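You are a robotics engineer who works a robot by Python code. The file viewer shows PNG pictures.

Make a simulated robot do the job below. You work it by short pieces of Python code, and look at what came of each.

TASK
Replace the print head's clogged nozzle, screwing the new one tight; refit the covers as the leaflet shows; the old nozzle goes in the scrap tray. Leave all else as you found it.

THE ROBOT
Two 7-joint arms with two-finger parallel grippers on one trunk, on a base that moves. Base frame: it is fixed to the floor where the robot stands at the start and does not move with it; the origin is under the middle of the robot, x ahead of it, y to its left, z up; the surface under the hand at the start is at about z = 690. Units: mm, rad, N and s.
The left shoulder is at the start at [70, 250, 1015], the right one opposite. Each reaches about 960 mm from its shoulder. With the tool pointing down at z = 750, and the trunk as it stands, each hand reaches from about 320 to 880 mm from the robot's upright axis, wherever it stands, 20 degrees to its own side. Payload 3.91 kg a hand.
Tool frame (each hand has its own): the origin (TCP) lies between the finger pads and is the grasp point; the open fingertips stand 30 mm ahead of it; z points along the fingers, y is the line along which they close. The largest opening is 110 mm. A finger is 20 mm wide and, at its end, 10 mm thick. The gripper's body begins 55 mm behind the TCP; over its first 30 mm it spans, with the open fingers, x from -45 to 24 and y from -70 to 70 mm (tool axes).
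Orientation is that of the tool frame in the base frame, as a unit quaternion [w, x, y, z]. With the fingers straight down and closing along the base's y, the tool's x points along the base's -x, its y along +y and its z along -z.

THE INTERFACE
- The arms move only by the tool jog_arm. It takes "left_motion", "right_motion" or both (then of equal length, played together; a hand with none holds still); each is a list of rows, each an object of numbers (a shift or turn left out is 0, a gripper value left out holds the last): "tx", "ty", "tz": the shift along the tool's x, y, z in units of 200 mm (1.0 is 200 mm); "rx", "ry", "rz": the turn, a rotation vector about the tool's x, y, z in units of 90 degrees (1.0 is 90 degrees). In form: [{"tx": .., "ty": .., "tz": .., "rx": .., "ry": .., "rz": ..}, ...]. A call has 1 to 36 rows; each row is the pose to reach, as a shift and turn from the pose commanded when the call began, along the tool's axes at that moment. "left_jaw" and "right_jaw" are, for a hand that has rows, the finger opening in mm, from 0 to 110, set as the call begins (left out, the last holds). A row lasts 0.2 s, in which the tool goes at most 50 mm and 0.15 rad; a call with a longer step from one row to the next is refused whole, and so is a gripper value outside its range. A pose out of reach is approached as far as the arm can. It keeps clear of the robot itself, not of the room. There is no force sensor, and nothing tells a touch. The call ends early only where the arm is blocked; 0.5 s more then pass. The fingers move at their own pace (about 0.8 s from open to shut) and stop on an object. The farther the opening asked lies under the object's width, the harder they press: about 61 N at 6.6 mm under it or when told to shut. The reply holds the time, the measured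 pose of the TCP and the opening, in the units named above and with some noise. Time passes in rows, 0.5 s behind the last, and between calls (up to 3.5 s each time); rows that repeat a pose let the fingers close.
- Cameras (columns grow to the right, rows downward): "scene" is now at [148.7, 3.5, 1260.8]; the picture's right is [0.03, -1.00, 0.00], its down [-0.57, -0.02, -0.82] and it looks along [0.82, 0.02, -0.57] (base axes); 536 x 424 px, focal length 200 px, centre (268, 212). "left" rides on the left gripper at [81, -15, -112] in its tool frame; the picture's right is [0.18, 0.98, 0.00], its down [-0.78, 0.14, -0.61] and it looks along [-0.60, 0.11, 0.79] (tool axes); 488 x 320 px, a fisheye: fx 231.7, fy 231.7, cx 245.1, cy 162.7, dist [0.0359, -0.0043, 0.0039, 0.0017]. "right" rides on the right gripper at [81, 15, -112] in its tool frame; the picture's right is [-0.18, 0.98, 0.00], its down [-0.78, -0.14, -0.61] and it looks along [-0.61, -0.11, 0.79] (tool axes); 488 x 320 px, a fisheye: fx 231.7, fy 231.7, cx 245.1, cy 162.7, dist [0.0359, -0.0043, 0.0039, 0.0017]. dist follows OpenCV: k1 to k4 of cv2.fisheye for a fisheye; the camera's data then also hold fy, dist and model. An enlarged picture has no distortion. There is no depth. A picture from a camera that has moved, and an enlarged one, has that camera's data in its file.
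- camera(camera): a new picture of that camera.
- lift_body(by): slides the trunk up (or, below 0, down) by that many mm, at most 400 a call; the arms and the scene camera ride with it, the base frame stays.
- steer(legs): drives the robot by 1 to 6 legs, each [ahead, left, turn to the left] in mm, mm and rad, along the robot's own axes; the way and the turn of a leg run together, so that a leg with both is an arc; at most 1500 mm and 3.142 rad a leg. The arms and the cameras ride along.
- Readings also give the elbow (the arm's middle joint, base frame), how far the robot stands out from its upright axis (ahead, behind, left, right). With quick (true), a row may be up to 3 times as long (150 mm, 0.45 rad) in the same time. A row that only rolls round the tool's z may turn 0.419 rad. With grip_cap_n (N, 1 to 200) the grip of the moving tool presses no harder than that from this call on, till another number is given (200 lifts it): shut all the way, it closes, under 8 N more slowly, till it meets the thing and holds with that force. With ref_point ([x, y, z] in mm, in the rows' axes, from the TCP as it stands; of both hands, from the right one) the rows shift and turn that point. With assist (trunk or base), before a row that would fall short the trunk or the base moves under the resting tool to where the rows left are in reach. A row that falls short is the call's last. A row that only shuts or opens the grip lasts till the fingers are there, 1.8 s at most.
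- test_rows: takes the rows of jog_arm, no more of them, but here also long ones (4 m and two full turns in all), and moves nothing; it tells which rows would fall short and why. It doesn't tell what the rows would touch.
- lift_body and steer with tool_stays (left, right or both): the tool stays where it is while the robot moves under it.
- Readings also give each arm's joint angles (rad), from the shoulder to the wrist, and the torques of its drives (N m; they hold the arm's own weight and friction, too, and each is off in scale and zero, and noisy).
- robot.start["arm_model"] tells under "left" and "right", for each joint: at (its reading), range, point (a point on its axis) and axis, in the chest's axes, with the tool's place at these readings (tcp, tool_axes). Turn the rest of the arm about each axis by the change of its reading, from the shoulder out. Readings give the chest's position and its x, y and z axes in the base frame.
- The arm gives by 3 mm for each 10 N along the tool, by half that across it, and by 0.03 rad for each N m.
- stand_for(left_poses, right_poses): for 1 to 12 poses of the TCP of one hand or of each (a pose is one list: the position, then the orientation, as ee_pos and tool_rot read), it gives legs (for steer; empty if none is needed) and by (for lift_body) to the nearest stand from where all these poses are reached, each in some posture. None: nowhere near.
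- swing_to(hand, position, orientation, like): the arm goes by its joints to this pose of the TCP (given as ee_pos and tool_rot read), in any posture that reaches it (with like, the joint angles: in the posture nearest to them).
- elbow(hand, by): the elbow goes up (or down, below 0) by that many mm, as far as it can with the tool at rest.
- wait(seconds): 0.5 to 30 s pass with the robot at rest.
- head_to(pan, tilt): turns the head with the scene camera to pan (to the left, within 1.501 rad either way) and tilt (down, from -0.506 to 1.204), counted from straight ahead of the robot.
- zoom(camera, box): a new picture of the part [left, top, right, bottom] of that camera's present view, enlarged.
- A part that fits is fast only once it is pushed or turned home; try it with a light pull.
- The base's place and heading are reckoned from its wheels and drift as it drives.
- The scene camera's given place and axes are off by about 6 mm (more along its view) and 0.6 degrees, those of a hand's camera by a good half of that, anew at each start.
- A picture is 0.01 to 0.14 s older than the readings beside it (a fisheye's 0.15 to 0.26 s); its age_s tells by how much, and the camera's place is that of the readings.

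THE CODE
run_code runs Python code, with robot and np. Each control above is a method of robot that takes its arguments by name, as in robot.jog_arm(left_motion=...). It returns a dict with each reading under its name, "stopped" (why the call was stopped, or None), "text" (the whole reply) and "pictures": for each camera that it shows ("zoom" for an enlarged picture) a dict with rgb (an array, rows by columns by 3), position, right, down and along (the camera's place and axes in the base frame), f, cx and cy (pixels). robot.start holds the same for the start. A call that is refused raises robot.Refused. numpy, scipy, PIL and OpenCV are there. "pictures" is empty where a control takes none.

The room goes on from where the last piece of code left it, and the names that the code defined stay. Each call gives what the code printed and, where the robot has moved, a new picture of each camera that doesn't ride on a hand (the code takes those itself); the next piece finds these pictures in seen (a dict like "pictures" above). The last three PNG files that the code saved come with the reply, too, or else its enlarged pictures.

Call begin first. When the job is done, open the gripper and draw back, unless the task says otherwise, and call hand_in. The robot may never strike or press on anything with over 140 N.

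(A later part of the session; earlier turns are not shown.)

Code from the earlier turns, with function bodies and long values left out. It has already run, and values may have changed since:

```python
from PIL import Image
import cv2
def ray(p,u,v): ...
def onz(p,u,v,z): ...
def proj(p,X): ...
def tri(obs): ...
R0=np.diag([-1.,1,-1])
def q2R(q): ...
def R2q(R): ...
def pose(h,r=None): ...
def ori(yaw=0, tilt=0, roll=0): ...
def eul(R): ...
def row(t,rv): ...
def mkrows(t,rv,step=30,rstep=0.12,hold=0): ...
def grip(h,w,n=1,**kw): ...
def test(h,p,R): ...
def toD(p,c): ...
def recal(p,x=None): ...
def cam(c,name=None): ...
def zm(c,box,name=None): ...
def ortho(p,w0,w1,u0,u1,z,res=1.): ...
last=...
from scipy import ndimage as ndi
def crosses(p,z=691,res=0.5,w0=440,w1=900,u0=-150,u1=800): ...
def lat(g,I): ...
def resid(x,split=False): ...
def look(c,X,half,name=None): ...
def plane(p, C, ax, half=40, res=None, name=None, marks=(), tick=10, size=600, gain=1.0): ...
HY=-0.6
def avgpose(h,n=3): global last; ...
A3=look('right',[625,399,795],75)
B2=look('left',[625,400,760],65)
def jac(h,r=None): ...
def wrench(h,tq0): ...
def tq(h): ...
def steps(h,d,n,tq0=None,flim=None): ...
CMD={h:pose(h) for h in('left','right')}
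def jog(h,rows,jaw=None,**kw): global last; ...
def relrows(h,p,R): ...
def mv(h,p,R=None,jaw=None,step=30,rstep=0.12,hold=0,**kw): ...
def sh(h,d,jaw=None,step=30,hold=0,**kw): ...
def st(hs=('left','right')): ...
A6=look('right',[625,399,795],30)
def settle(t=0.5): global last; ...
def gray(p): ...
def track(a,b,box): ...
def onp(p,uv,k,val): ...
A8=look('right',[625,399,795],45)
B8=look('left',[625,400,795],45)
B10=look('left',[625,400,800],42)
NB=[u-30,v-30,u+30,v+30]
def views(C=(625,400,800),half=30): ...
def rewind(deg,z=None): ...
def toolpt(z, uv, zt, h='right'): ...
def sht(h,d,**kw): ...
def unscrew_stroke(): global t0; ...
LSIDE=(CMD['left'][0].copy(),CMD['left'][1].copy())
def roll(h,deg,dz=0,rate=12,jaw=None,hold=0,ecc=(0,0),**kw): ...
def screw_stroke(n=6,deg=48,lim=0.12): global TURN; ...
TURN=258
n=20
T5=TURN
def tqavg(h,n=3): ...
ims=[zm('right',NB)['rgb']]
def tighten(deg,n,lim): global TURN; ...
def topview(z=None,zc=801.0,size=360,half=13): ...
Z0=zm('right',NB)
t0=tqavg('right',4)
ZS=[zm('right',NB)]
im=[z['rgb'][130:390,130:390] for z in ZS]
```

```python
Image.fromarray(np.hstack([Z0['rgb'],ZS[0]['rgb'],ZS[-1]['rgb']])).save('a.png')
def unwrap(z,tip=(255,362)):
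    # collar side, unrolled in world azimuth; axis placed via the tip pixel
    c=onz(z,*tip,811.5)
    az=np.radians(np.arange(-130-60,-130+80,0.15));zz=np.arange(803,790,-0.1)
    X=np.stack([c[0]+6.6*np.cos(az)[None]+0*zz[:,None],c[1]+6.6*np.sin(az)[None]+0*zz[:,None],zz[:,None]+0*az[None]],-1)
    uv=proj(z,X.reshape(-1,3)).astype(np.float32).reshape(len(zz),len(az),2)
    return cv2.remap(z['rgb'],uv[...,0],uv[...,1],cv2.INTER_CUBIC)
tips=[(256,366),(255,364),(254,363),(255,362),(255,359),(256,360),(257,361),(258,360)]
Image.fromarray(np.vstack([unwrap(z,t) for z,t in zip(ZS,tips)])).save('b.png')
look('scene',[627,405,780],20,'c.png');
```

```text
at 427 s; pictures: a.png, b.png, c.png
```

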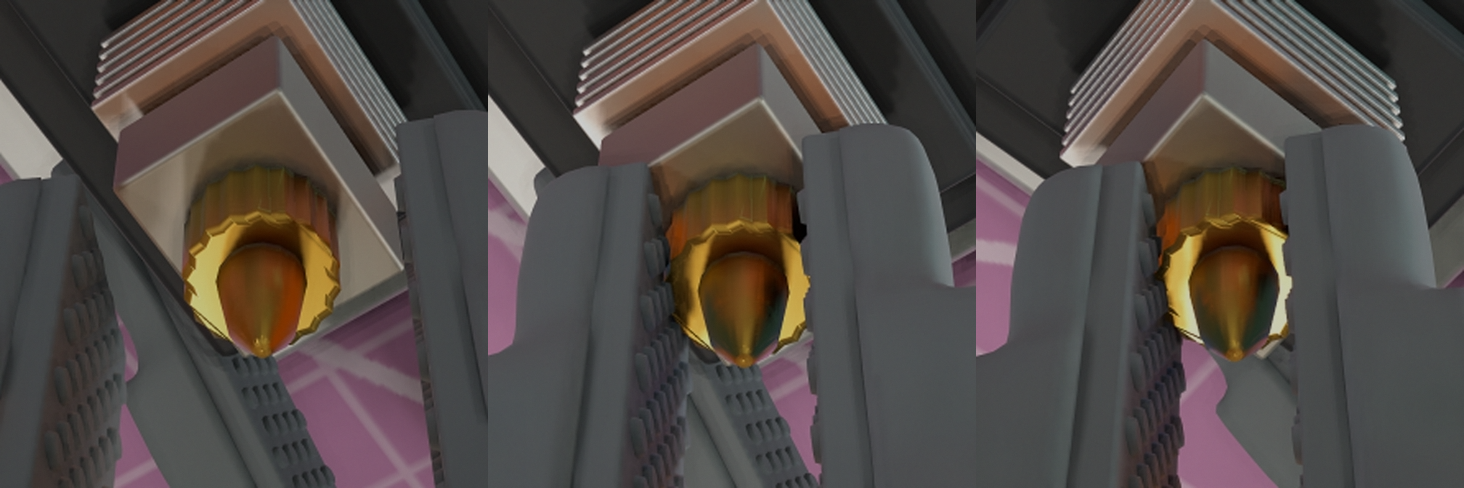

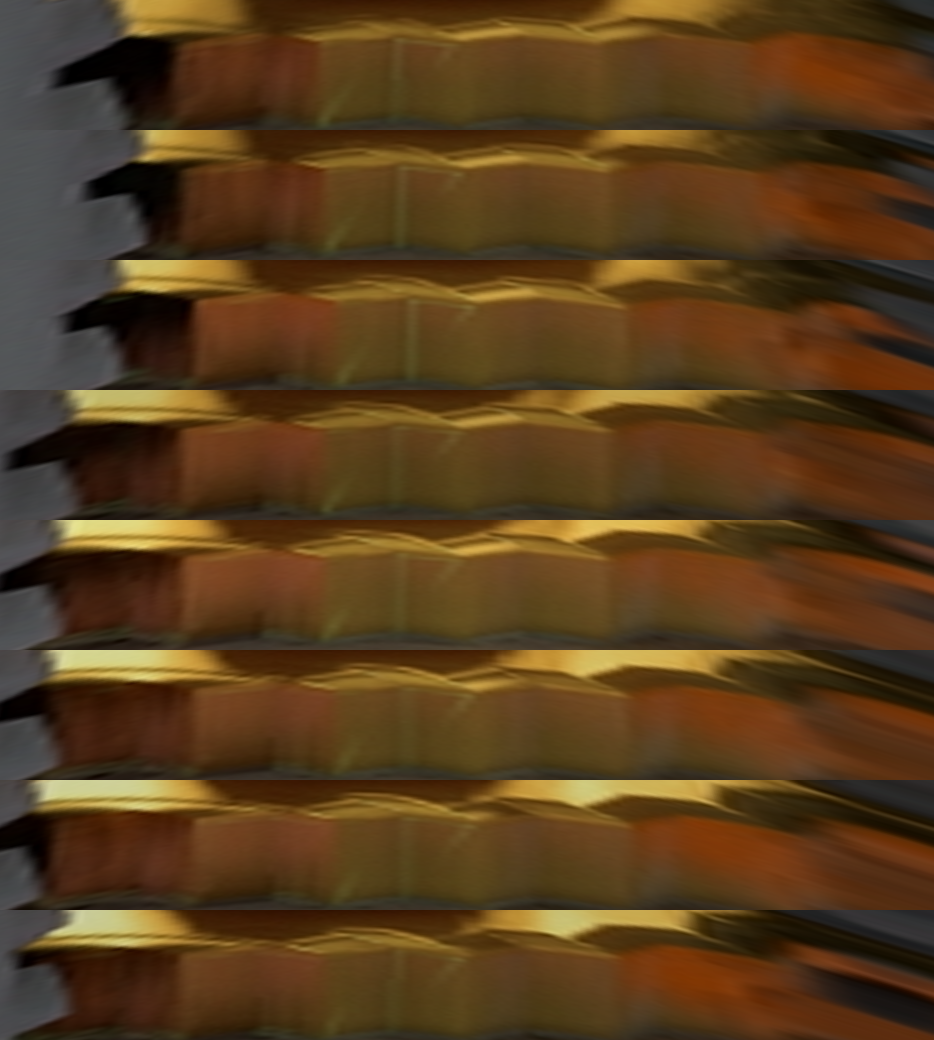

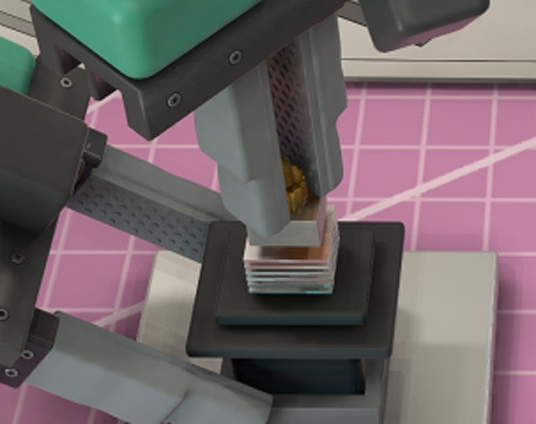

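```python
def findtip(z):
    # lowest brass-coloured pixel near the tip
    a=z['rgb'].astype(int);m=(a[...,0]>a[...,2]+35)&(a[...,1]>a[...,2]+20)
    m[:330]=0;m[385:]=0;m[:,:235]=0;m[:,280:]=0
    m=ndi.binary_opening(m,iterations=1)
    ys,xs=np.nonzero(m);y=ys.max();return xs[ys>y-8].mean(),y
grip('right',26,n=4);sh('right',[0,0,0.7],hold=1);roll('right',20,hold=1);settle()
ZQ=[zm('right',NB)]
for k in range(3):
    t0=tqavg('right',2)
    grip('right',0,n=7,grip_cap_n=200)
    roll('right',-16,rate=8 if k==0 else 16)
    print('tq7',round(tq('right')[6]-t0[6],2),last['right_width'],eul(pose('left')[1]).round(1))
    grip('right',26,n=4);roll('right',16+(7 if k==1 else 0),hold=1);settle()
    ZQ.append(zm('right',NB))
print([findtip(z) for z in ZQ]);st()
Image.fromarray(np.vstack([unwrap(z,findtip(z)) for z in [Z0]+ZQ])).save('b.png')
Image.fromarray(np.hstack([z['rgb'] for z in ZQ[:3]])).save('a.png')
```

```text
tq7 0.1 12.1 [-90.8  54.8  -0. ]
tq7 0.11 11.9 [-90.9  54.9   0.1]
tq7 0.04 11.9 [-90.8  54.9   0.1]
[(np.float64(264.03731343283584), np.int64(351)), (np.float64(265.741935483871), np.int64(358)), (np.float64(265.0), np.int64(358)), (np.float64(261.24626865671644), np.int64(346))]
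left meas [627.3 433.2 737. ] [-90.8  54.9   0.1] cmd [626.9 434.  739. ] [-91.  55.  -0.] w 52.4 q [0.942, 0.838, -1.23, 1.653, 2.011, -0.902, -1.178]
right meas [627.7 398.4 823.1] [74.8 -0.4  0.1] cmd [625.8 398.3 824.1] [74.9 -0.   0. ] w 26.1 q [1.414, 0.049, -1.471, 1.382, 1.395, -1.634, 0.016]
at 447 s; pictures: scene, b.png, a.png
```

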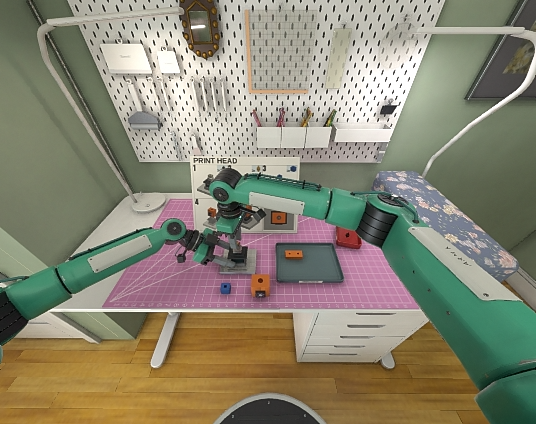

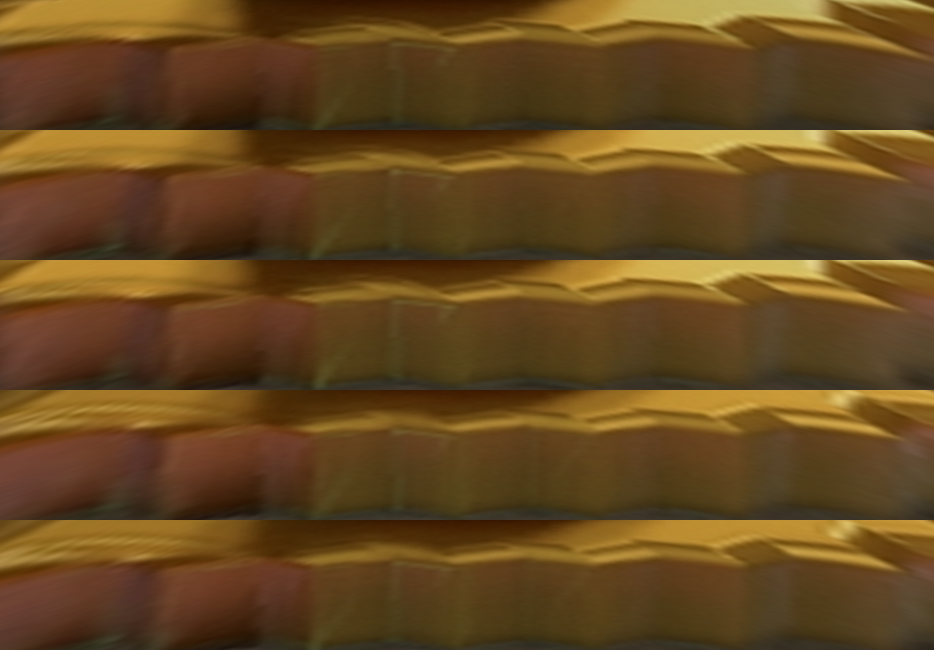

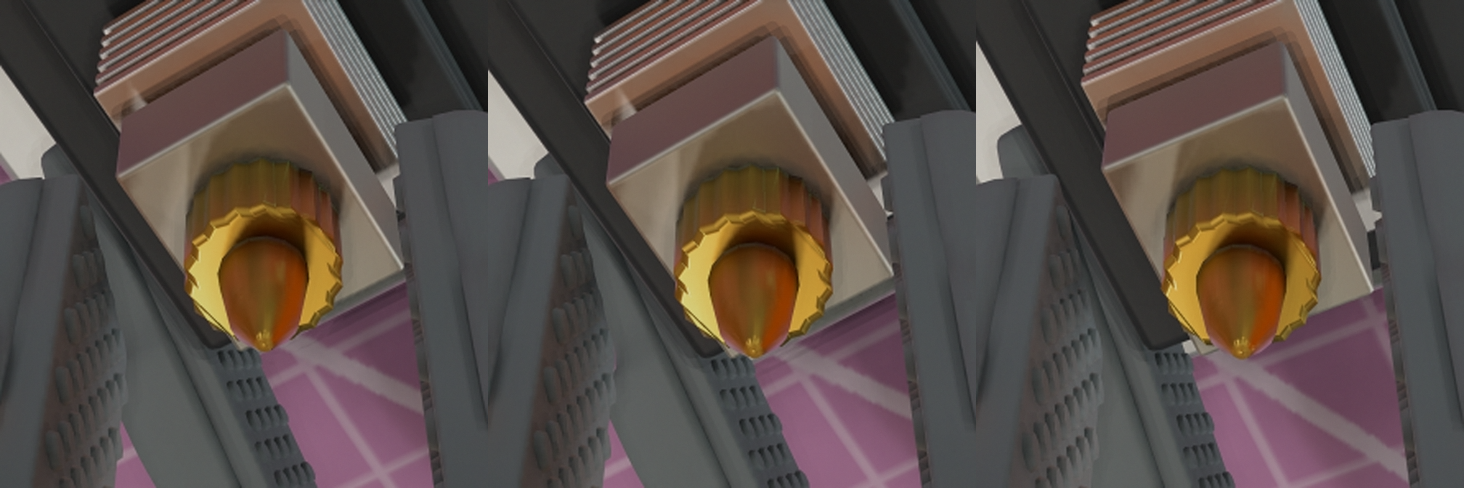

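```python
mv('right',[625.5,398.3,865],step=12)
grip('left',76,n=4)
mv('left',[627,480,755],step=10)
mv('left',*LSIDE,jaw=110,step=20)
mv('right',[625.3,398.3,865],ori(HY),jaw=46,hold=1);settle();st()
B20=look('left',[627,399,797],42)
Image.fromarray(np.hstack([plane(B10,[626.5,399,797],'u',18,tick=5),plane(B20,[627,399,797],'u',18,tick=5)])).save('a.png')
A20=look('right',[627,399,792],30)
plane(A20,[627,399,792],'z',25,name='b.png',tick=5);
```

```text
left meas [626.4 590.9 829.1] [-89.6  55.   -0.2] cmd [625.  590.  829.6] [-90.   55.4   0. ] w 110.1 q [0.969, 1.105, -1.063, 1.639, 2.222, -1.171, -1.306]
right meas [627.2 398.  864. ] [-0.7 -0.1 -0. ] cmd [625.3 398.3 865. ] [-0.6 -0.   0. ] w 45.9 q [1.435, 0.047, -1.391, 1.396, 1.4, -1.712, 1.333]
at 456 s; pictures: scene, a.png, b.png
```

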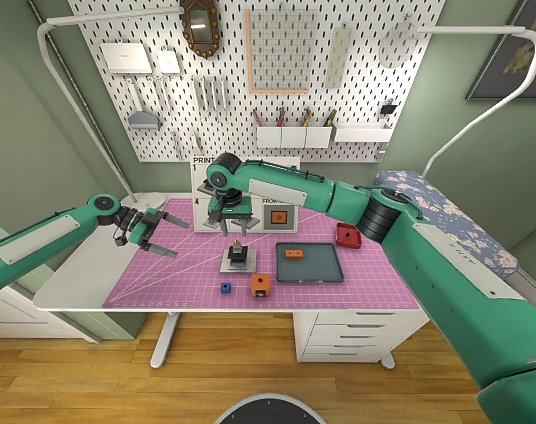

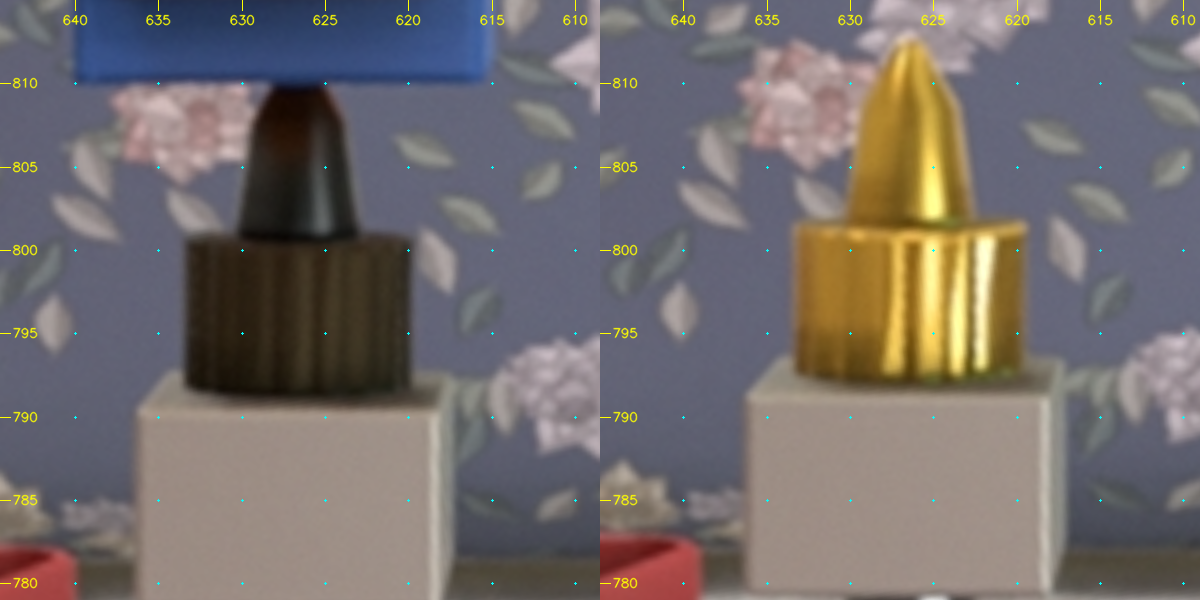

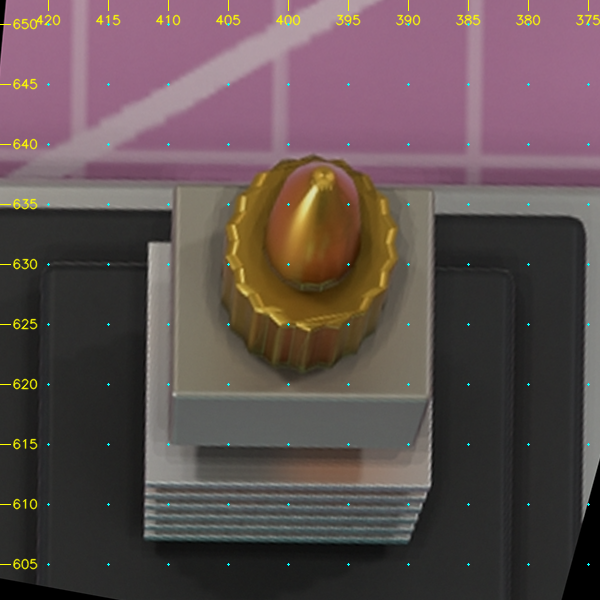

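```python
mv('right',[520,430,865],step=25)
mv('right',[520,430,729.3],step=20,hold=1);settle();st('right')
pp,RR=pose('right')
p=cam('right');u,v=proj(p,pp+RR@[0,0,20])[0];SB=[u-45,v-45,u+45,v+45]
A21=zm('right',SB)
def toolview(z,pz,zt=10,half=25,size=500,h='right',gain=1.2):
    # rectify onto plane z_tool=zt, in tool axes (up = -x_tool, right = -y_tool)
    pp,RR=pz;q=dict(z);F=R0@RR.T
    q['position']=F@(z['position']-pp)
    for k in('right','down','along'): q[k]=F@z[k]
    return plane(q,[0,0,-zt],'z',half,size=size,tick=5,gain=gain)
im=toolview(A21,pose('right'))
B21=look('left',[520,430,710],42)
Image.fromarray(np.hstack([im,plane(B21,[520,444,710],'u',30,tick=5,size=500)])).save('a.png')
Image.fromarray(np.hstack([A8['rgb'],A21['rgb']])).save('b.png')
```

```text
right meas [521.1 429.8 728.4] [-0.5  0.  -0.1] cmd [520.  430.  729.3] [-0.6 -0.   0. ] w 45.9 q [1.232, 0.017, -1.559, 1.58, 1.229, -1.58, 1.571]
at 459 s; pictures: scene, a.png, b.png
```

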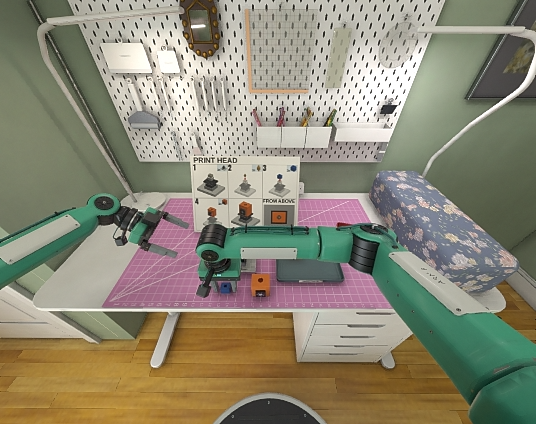

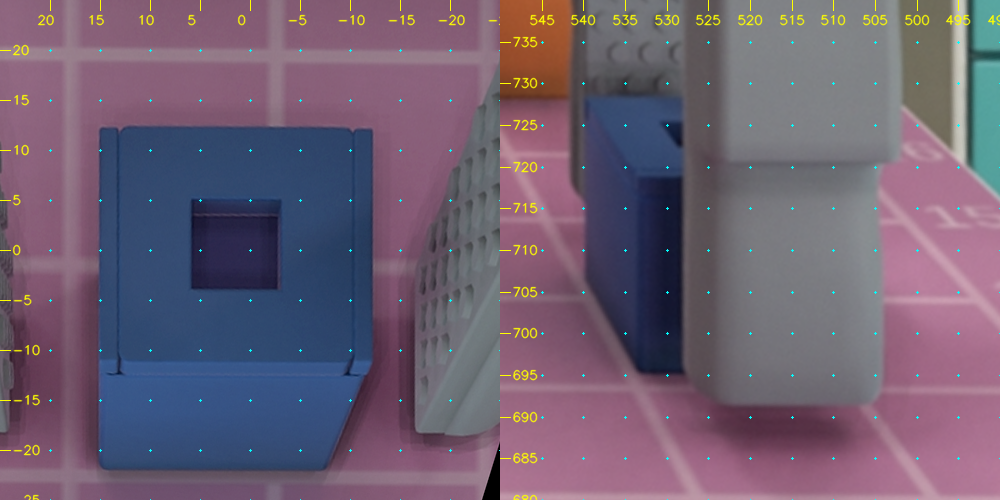

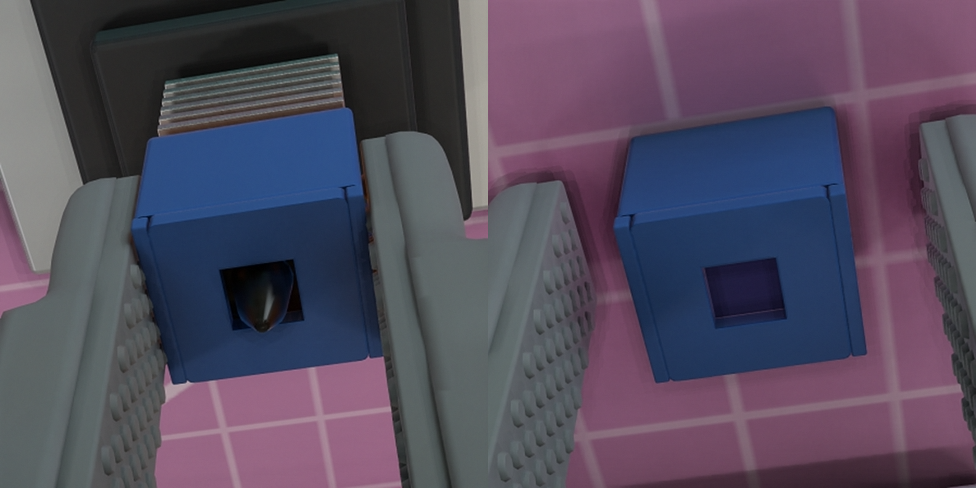

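```python
grip('right',0,n=7,grip_cap_n=20);st('right')
sh('right',[0,0,10],step=5)
mv('right',[520,430,865],step=25)
mv('right',[625.2,398.3,865],step=25)
mv('right',[625.2,398.3,849],step=6,hold=1);settle();st('right')
A22=zm('right',SB,'a.png')
B22=look('left',[627,399,805],42)
plane(B22,[627,399,805],'u',30,tick=5,name='b.png');
S22=look('scene',[627,399,800],22);plane(S22,[627,399,800],'w',35,tick=5,name='c.png');
```

```text
right meas [520.9 429.5 728.3] [-0.7 -0.2 -0.4] cmd [520.  430.  729.3] [-0.6 -0.   0. ] w 27.4 q [1.234, 0.014, -1.56, 1.574, 1.232, -1.585, 1.569]
right meas [626.9 397.7 847.6] [-0.7 -0.2 -0.4] cmd [625.2 398.3 849. ] [-0.6 -0.   0. ] w 27.4 q [1.412, 0.045, -1.403, 1.389, 1.381, -1.703, 1.328]
at 468 s; pictures: scene, a.png, b.png, c.png
```

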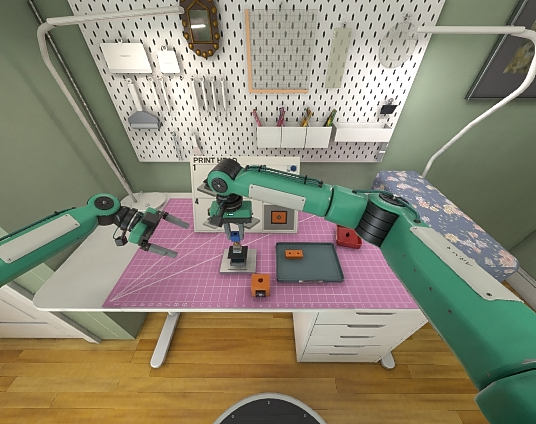

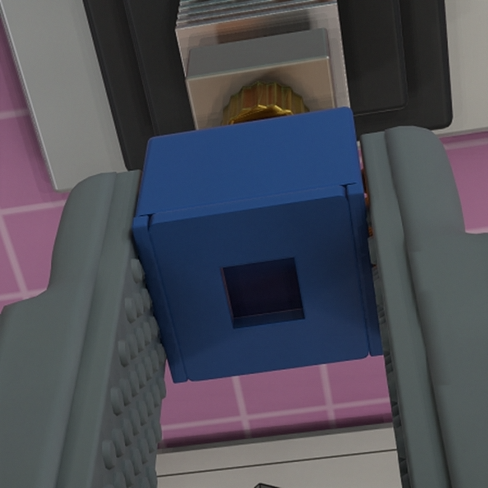

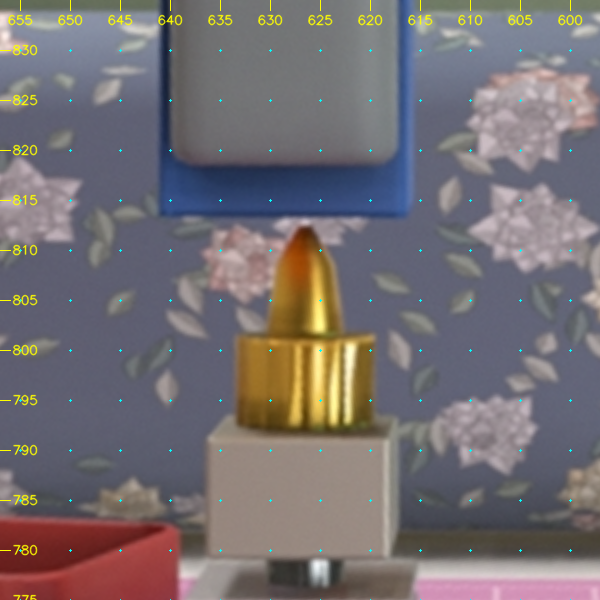

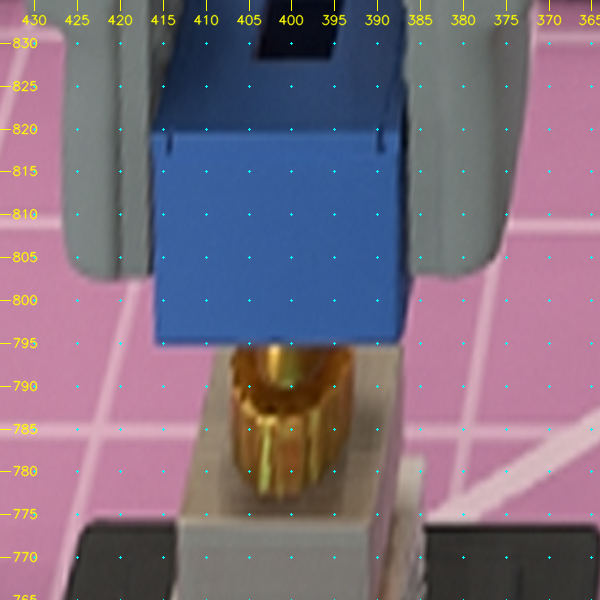

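```python
mv('right',[624.0,399.0,830.5],step=4,hold=1);settle();st('right')
def sockviews(name='a.png'):
    a=zm('right',SB)
    b=look('left',[627,399,795],42)
    c=look('scene',[627,399,790],20)
    Image.fromarray(np.hstack([a['rgb'],plane(b,[627,412,795],'u',22,tick=5,size=488),plane(c,[616,399,795],'w',22,tick=5,size=488)])).save(name)
    return a
A23=sockviews()
```

```text
right meas [624.8 399.2 828.5] [-0.7 -0.2 -0.4] cmd [624.  399.  830.5] [-0.6 -0.   0. ] w 27.4 q [1.386, 0.044, -1.417, 1.389, 1.36, -1.682, 1.33]
at 470 s; pictures: scene, a.png
```

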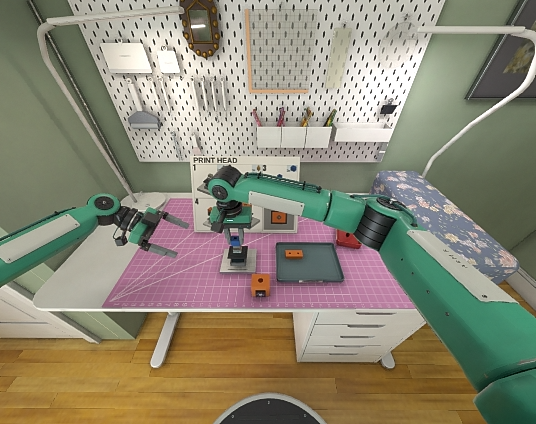

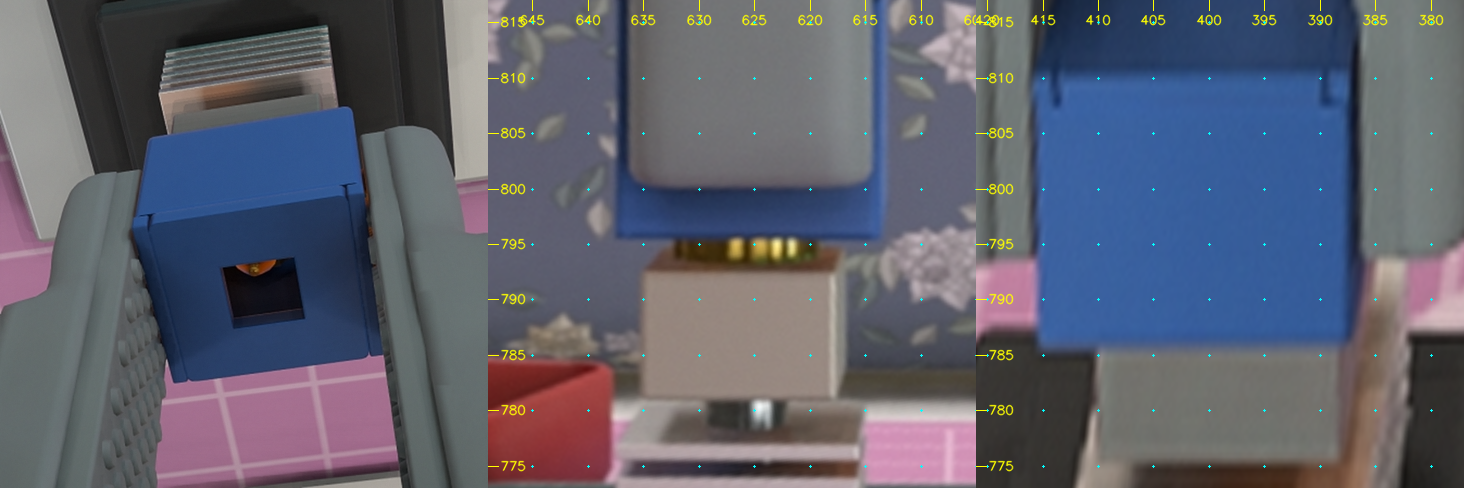

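```python
sh('right',[0.6,-0.7,0],hold=1);settle();st('right')
A23=sockviews()
```

```text
right meas [627.5 397.7 829.4] [-0.7 -0.2 -0.4] cmd [624.6 398.3 830.5] [-0.6 -0.   0. ] w 27.4 q [1.386, 0.047, -1.417, 1.391, 1.36, -1.682, 1.328]
at 471 s; pictures: scene, a.png
```

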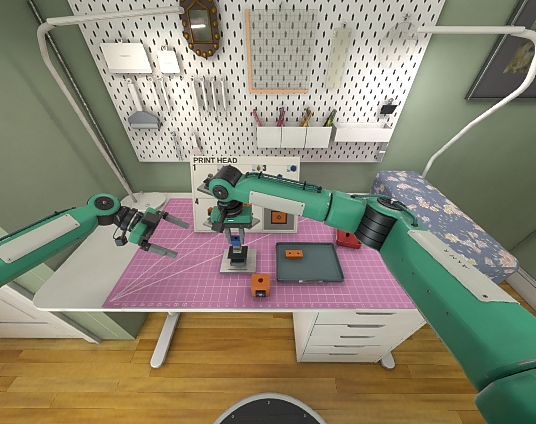

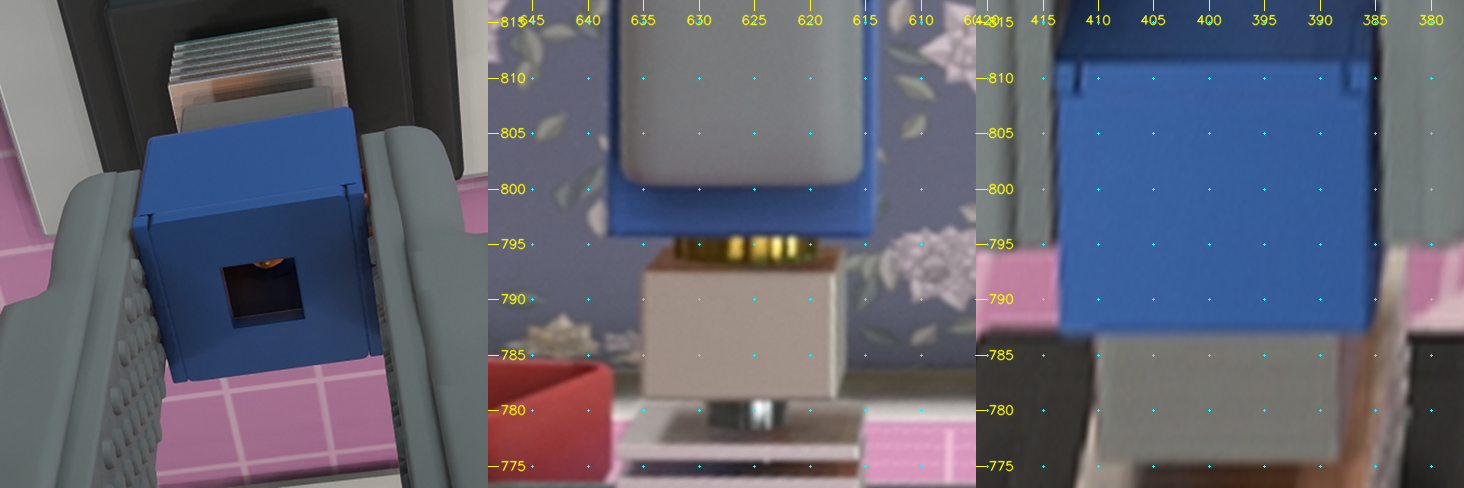

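```python
t0=tqavg('right',2)
sh('right',[0,0.2,0])
steps('right',[0,0,-1.5],12,tq0=t0,flim=6);settle();st('right')
A24=sockviews()
```

```text
1 [626.7 399.2 828.3] lag [-0.8  1.5  0.4] [-0.7 -0.1 -0.5] F [ 1.1  0.8 -0.3] [-0.06  0.09 -0.04] 27.4
2 [625.8 398.7 827.2] lag [-1.7  1.1  0.8] [-0.7 -0.1 -0.5] F [-0.1 -0.9 -0.3] [ 0.28 -0.07  0.01] 27.4
3 [626.4 399.8 823. ] lag [-1.   2.2 -1.9] [-0.7 -0.1 -0.5] F [ 0.7  2.4 -0.9] [-0.    0.05 -0.02] 27.4
4 [626.  399.8 824.5] lag [-1.5  2.1  1.1] [-0.7 -0.2 -0.2] F [-1.  -1.2 -1.1] [ 0.48 -0.3  -0.04] 27.4
5 [627.2 399.3 822.3] lag [-0.3  1.6  0.4] [-0.7 -0.2 -0. ] F [-1.1 -1.5 -0.3] [ 0.36 -0.15 -0.  ] 27.4
6 [626.1 398.8 821.2] lag [-1.4  1.1  0.8] [-0.7 -0.2 -0. ] F [-1.3 -1.6 -0.8] [ 0.4  -0.26  0.06] 27.4
7 [626.5 397.8 819.8] lag [-1.   0.1  0.9] [-0.7 -0.2 -0. ] F [ 0.4 -0.4  0.4] [0.03 0.13 0.02] 27.4
8 [624.9 397.8 818.9] lag [-2.6  0.2  1.5] [-0.7 -0.2 -0.2] F [ 1.1  2.3 -0.5] [-0.16  0.2  -0.01] 27.4
9 [626.1 398.5 814.9] lag [-1.4  0.9 -1. ] [-0.7 -0.1 -0. ] F [ 0.1 -0.6 -0.5] [0.29 0.04 0.05] 27.4
10 [624.5 399.1 814.2] lag [-3.   1.4 -0.2] [-0.7 -0.2 -0. ] F [-0.7 -1.4 -0.6] [ 0.39 -0.13 -0.02] 27.4
11 [624.5 399.  813.8] lag [-3.   1.3  0.9] [-0.7 -0.2 -0. ] F [ 1.2  0.5 -1.3] [-0.32  0.41  0.05] 27.4
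12 [624.6 398.9 814. ] lag [-2.8  1.3  2.6] [-0.7 -0.3 -0.1] F [ 0.5  0.8 -4.8] [-0.1   0.06 -0.  ] 27.4
right meas [624.6 398.9 814. ] [-0.7 -0.2 -0. ] cmd [624.6 398.5 812.5] [-0.6 -0.   0. ] w 27.4 q [1.381, 0.051, -1.442, 1.386, 1.361, -1.651, 1.325]
at 478 s; pictures: scene, a.png
```

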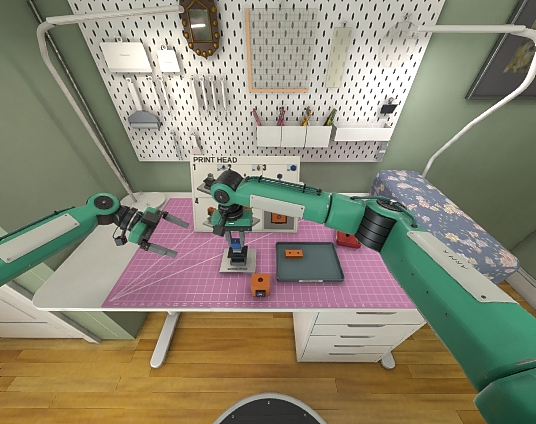

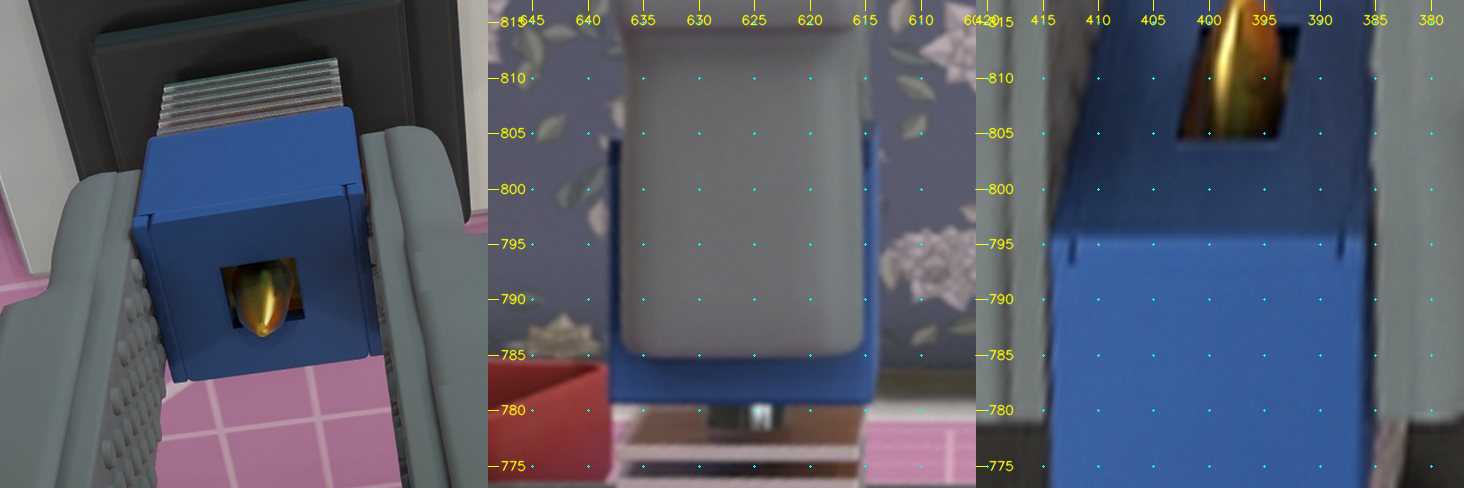

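```python
steps('right',[0,0,-1],2,tq0=t0,flim=11)
sh('right',[0,0,3.5],hold=1)
grip('right',46,n=4)
mv('right',[624.6,398.5,870],step=12,hold=1);settle();st('right')
B25=look('left',[627,399,795],42)
Image.fromarray(np.hstack([plane(B2 if False else B8,[626,412,793],'u',25,tick=5),plane(B25,[626,412,793],'u',25,tick=5)])).save('a.png')
A25=look('right',[625,399,795],30)
Image.fromarray(np.hstack([plane(A6,[625,399,804.5],'z',25,tick=5,gain=1.3),plane(A25,[625,399,804.5],'z',25,tick=5,gain=1.3)])).save('b.png')
```

```text
1 [624.6 398.9 814. ] lag [0. 0. 1.] [-0.7 -0.2 -0. ] F [ 0.9  1.3 -8. ] [-0.12  0.07  0.01] 27.4
2 [624.6 398.9 814. ] lag [0. 0. 2.] [-0.7 -0.2 -0. ] F [ 2.   2.1 -9.4] [-0.19  0.26  0.05] 27.4
right meas [626.1 398.5 868.6] [-0.5 -0.2 -0. ] cmd [624.6 398.5 870. ] [-0.6 -0.   0. ] w 46.3 q [1.443, 0.044, -1.382, 1.395, 1.408, -1.726, 1.335]
at 482 s; pictures: scene, a.png, b.png
```

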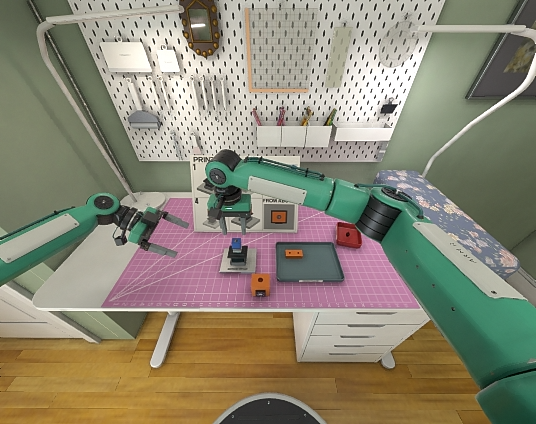

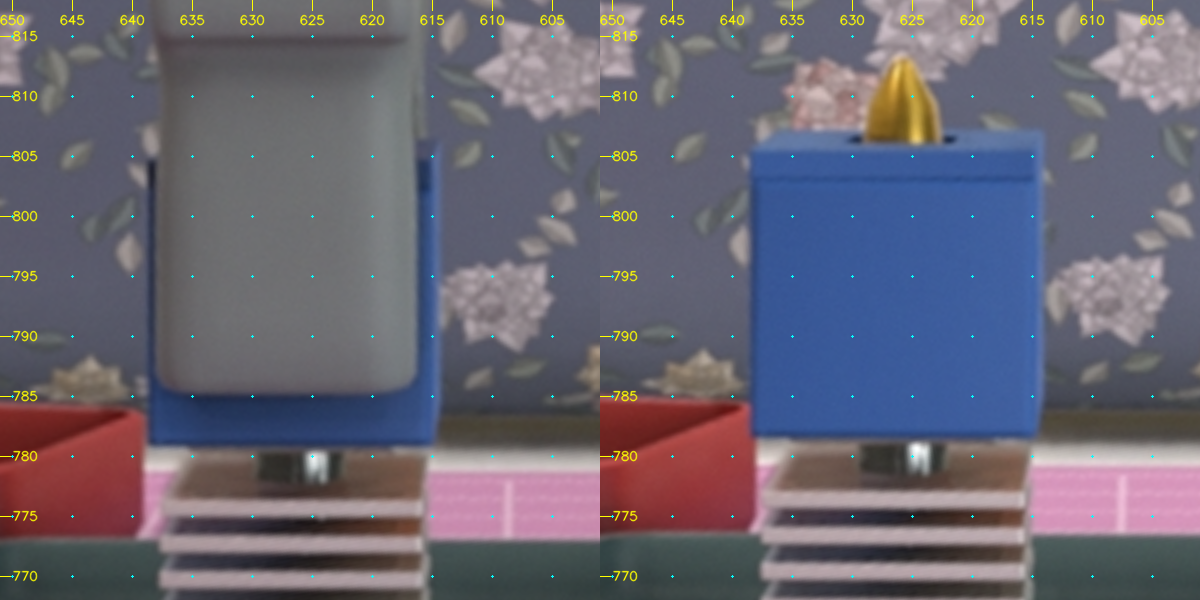

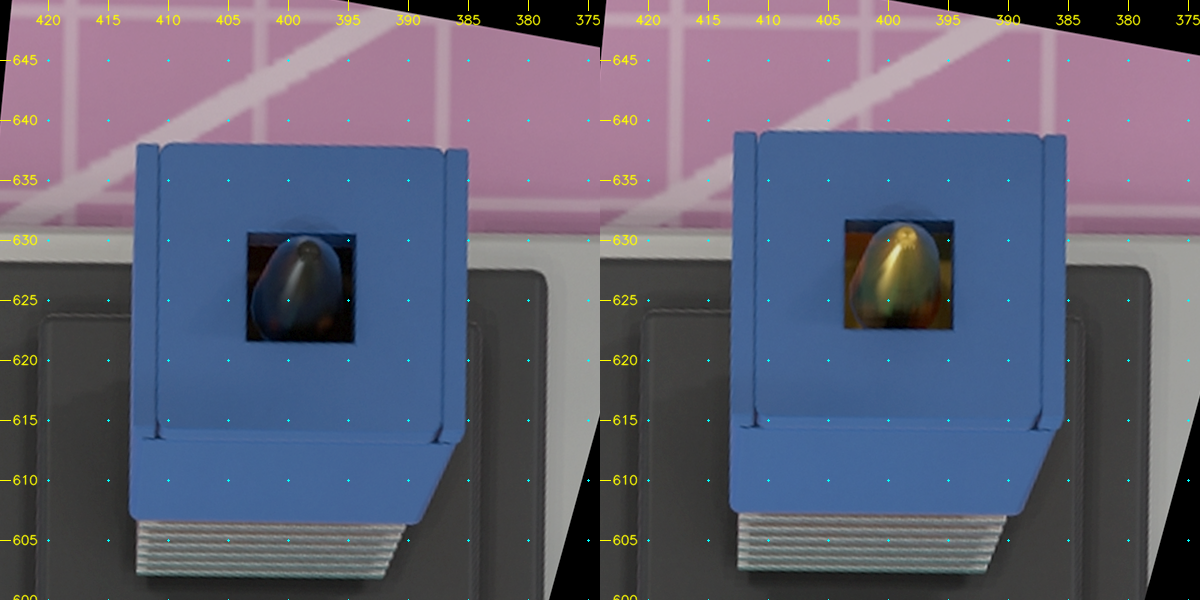

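```python
mv('right',[518.6,320.3,870],ori(-0.4),jaw=76,step=25)
mv('right',[518.6,320.3,735.3],step=20,hold=1);settle();st('right')
pp,RR=pose('right')
p=cam('right');u,v=proj(p,pp+RR@[0,0,0])[0];HB=[u-75,v-75,u+75,v+75]
A26=zm('right',HB)
B26=look('left',[520,320,720],42)
Image.fromarray(np.hstack([toolview(A26,pose('right'),zt=-15,half=45),plane(B26,[520,346,725],'u',45,size=500)])).save('a.png')
Image.fromarray(np.hstack([A3['rgb'],A26['rgb']])).save('b.png')
```

```text
right meas [520.2 319.9 734.7] [-0.5 -0.1 -0.1] cmd [518.6 320.3 735.3] [-0.4 -0.   0. ] w 76.4 q [1.267, 0.29, -1.583, 1.827, 1.262, -1.552, 1.553]
at 486 s; pictures: scene, a.png, b.png
```

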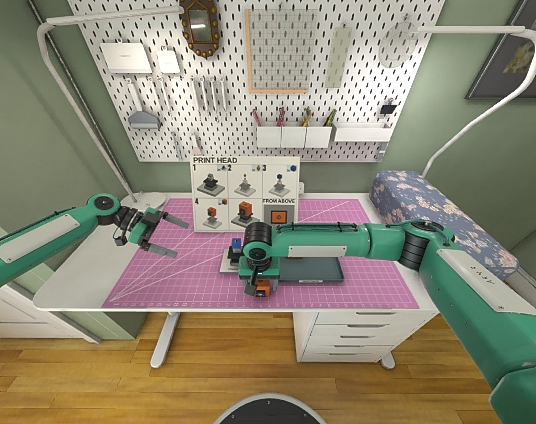

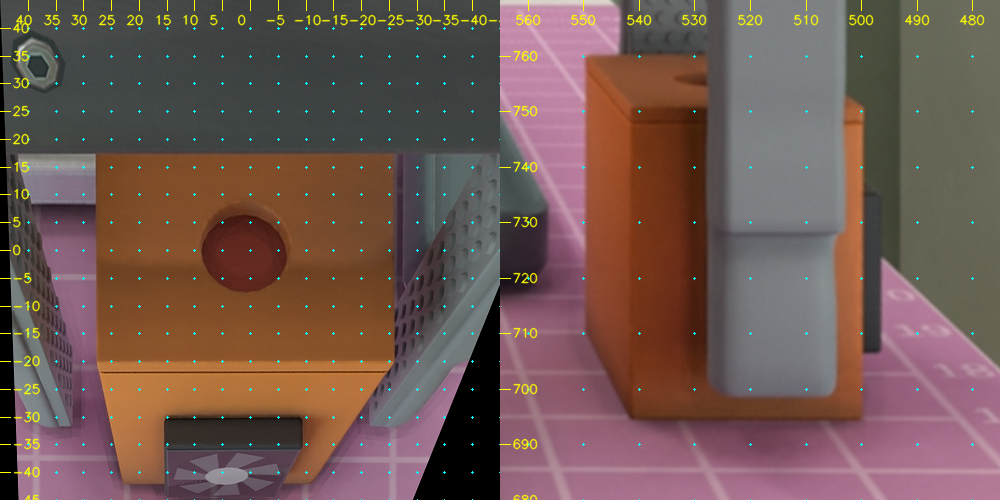

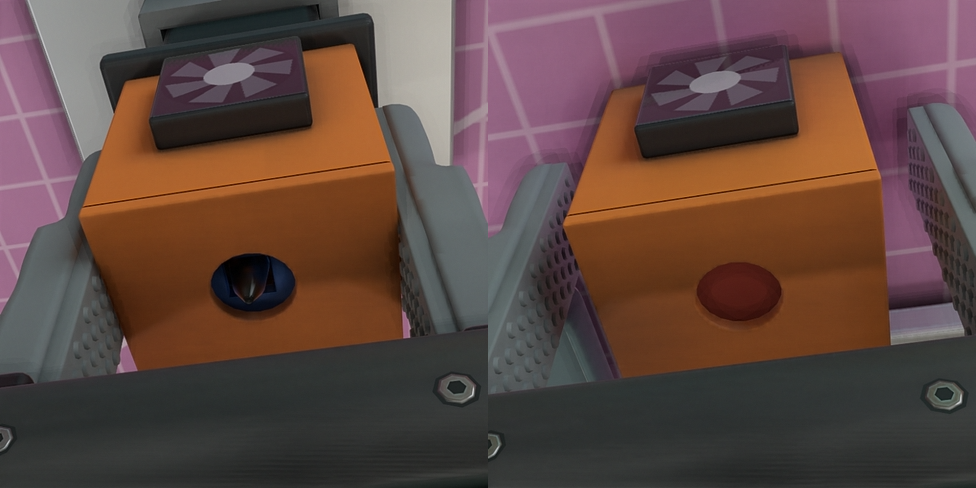

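```python
grip('right',0,n=7,grip_cap_n=30);st('right')
sh('right',[0,0,10],step=5)
mv('right',[518.6,320.3,875],step=25)
mv('right',[624.6,398.5,875],ori(HY),step=25)
mv('right',[624.6,398.5,856],step=6,hold=1);settle();st('right')
def shviews(zc,name='a.png'):
    a=zm('right',HB)
    b=look('left',[627,399,zc],42)
    c=look('scene',[610,399,zc-5],22)
    Image.fromarray(np.hstack([a['rgb'],plane(b,[626,426,zc],'u',35,tick=5,size=488),plane(c,[605,399,zc-8],'w',40,tick=10,size=488)])).save(name)
    return a
A27=shviews(805)
```

```text
right meas [519.9 319.5 735.1] [-0.5 -0.2 -0.3] cmd [518.6 320.3 735.3] [-0.4 -0.   0. ] w 53.5 q [1.267, 0.288, -1.583, 1.827, 1.264, -1.555, 1.553]
right meas [626.1 398.1 854.6] [-0.5 -0.3 -0.3] cmd [624.6 398.5 856. ] [-0.6 -0.   0. ] w 53.5 q [1.464, 0.052, -1.456, 1.395, 1.443, -1.663, 1.34]
at 495 s; pictures: scene, a.png
```

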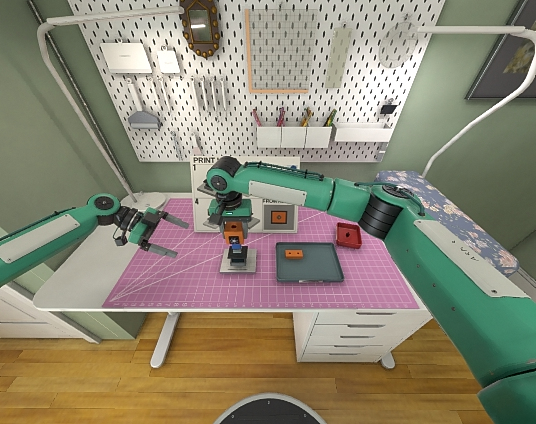

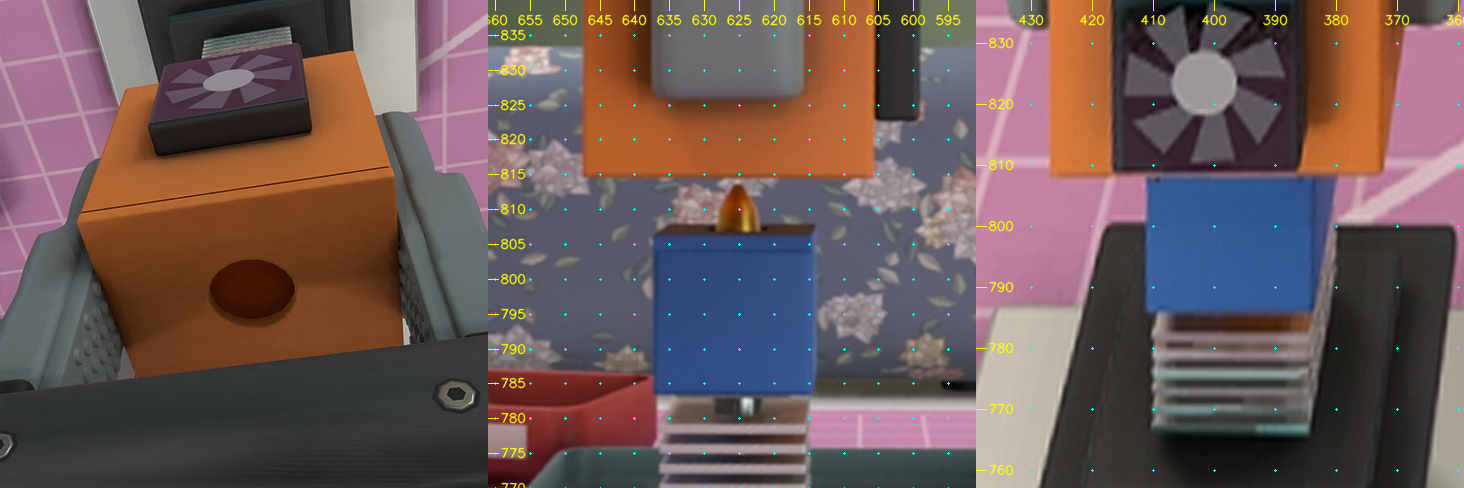

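```python
t0=tqavg('right',2)
steps('right',[0,0,-9],6,tq0=t0,flim=5);settle();st('right')
A28=shviews(765)
```

```text
1 [625.8 398.7 846. ] lag [-0.2  0.7  0.4] [-0.5 -0.3 -0.3] F [-1.5 -1.2 -0.2] [ 0.26 -0.4  -0.03] 53.5
2 [627.3 397.8 836.9] lag [ 1.3 -0.3  0.3] [-0.5 -0.3 -0.3] F [-2.1 -2.3 -1.3] [ 0.57 -0.44 -0.03] 53.5
3 [627.  398.4 828.7] lag [0.9 0.4 1.1] [-0.5 -0.2 -0.4] F [-2.9 -2.2  0.1] [ 0.54 -0.61 -0.03] 53.5
4 [625.9 399.  819.7] lag [-0.1  0.9  1.1] [-0.5 -0.2 -0.4] F [-2.1 -1.6  0.1] [ 0.38 -0.49 -0.04] 53.5
5 [625.4 398.1 810.6] lag [-0.6 -0.   1. ] [-0.5 -0.2 -0.4] F [-3. -2.  0.] [ 0.55 -0.65 -0.01] 53.5
6 [626.4 399.4 800. ] lag [ 0.4  1.3 -0.6] [-0.5 -0.2 -0.4] F [-3.9 -2.2  0.1] [ 0.47 -0.8  -0.03] 53.5
right meas [626.3 399.4 800.2] [-0.5 -0.2 -0.4] cmd [624.6 398.5 802. ] [-0.6 -0.   0. ] w 53.5 q [1.389, 0.049, -1.497, 1.375, 1.377, -1.602, 1.326]
at 499 s; pictures: scene, a.png
```

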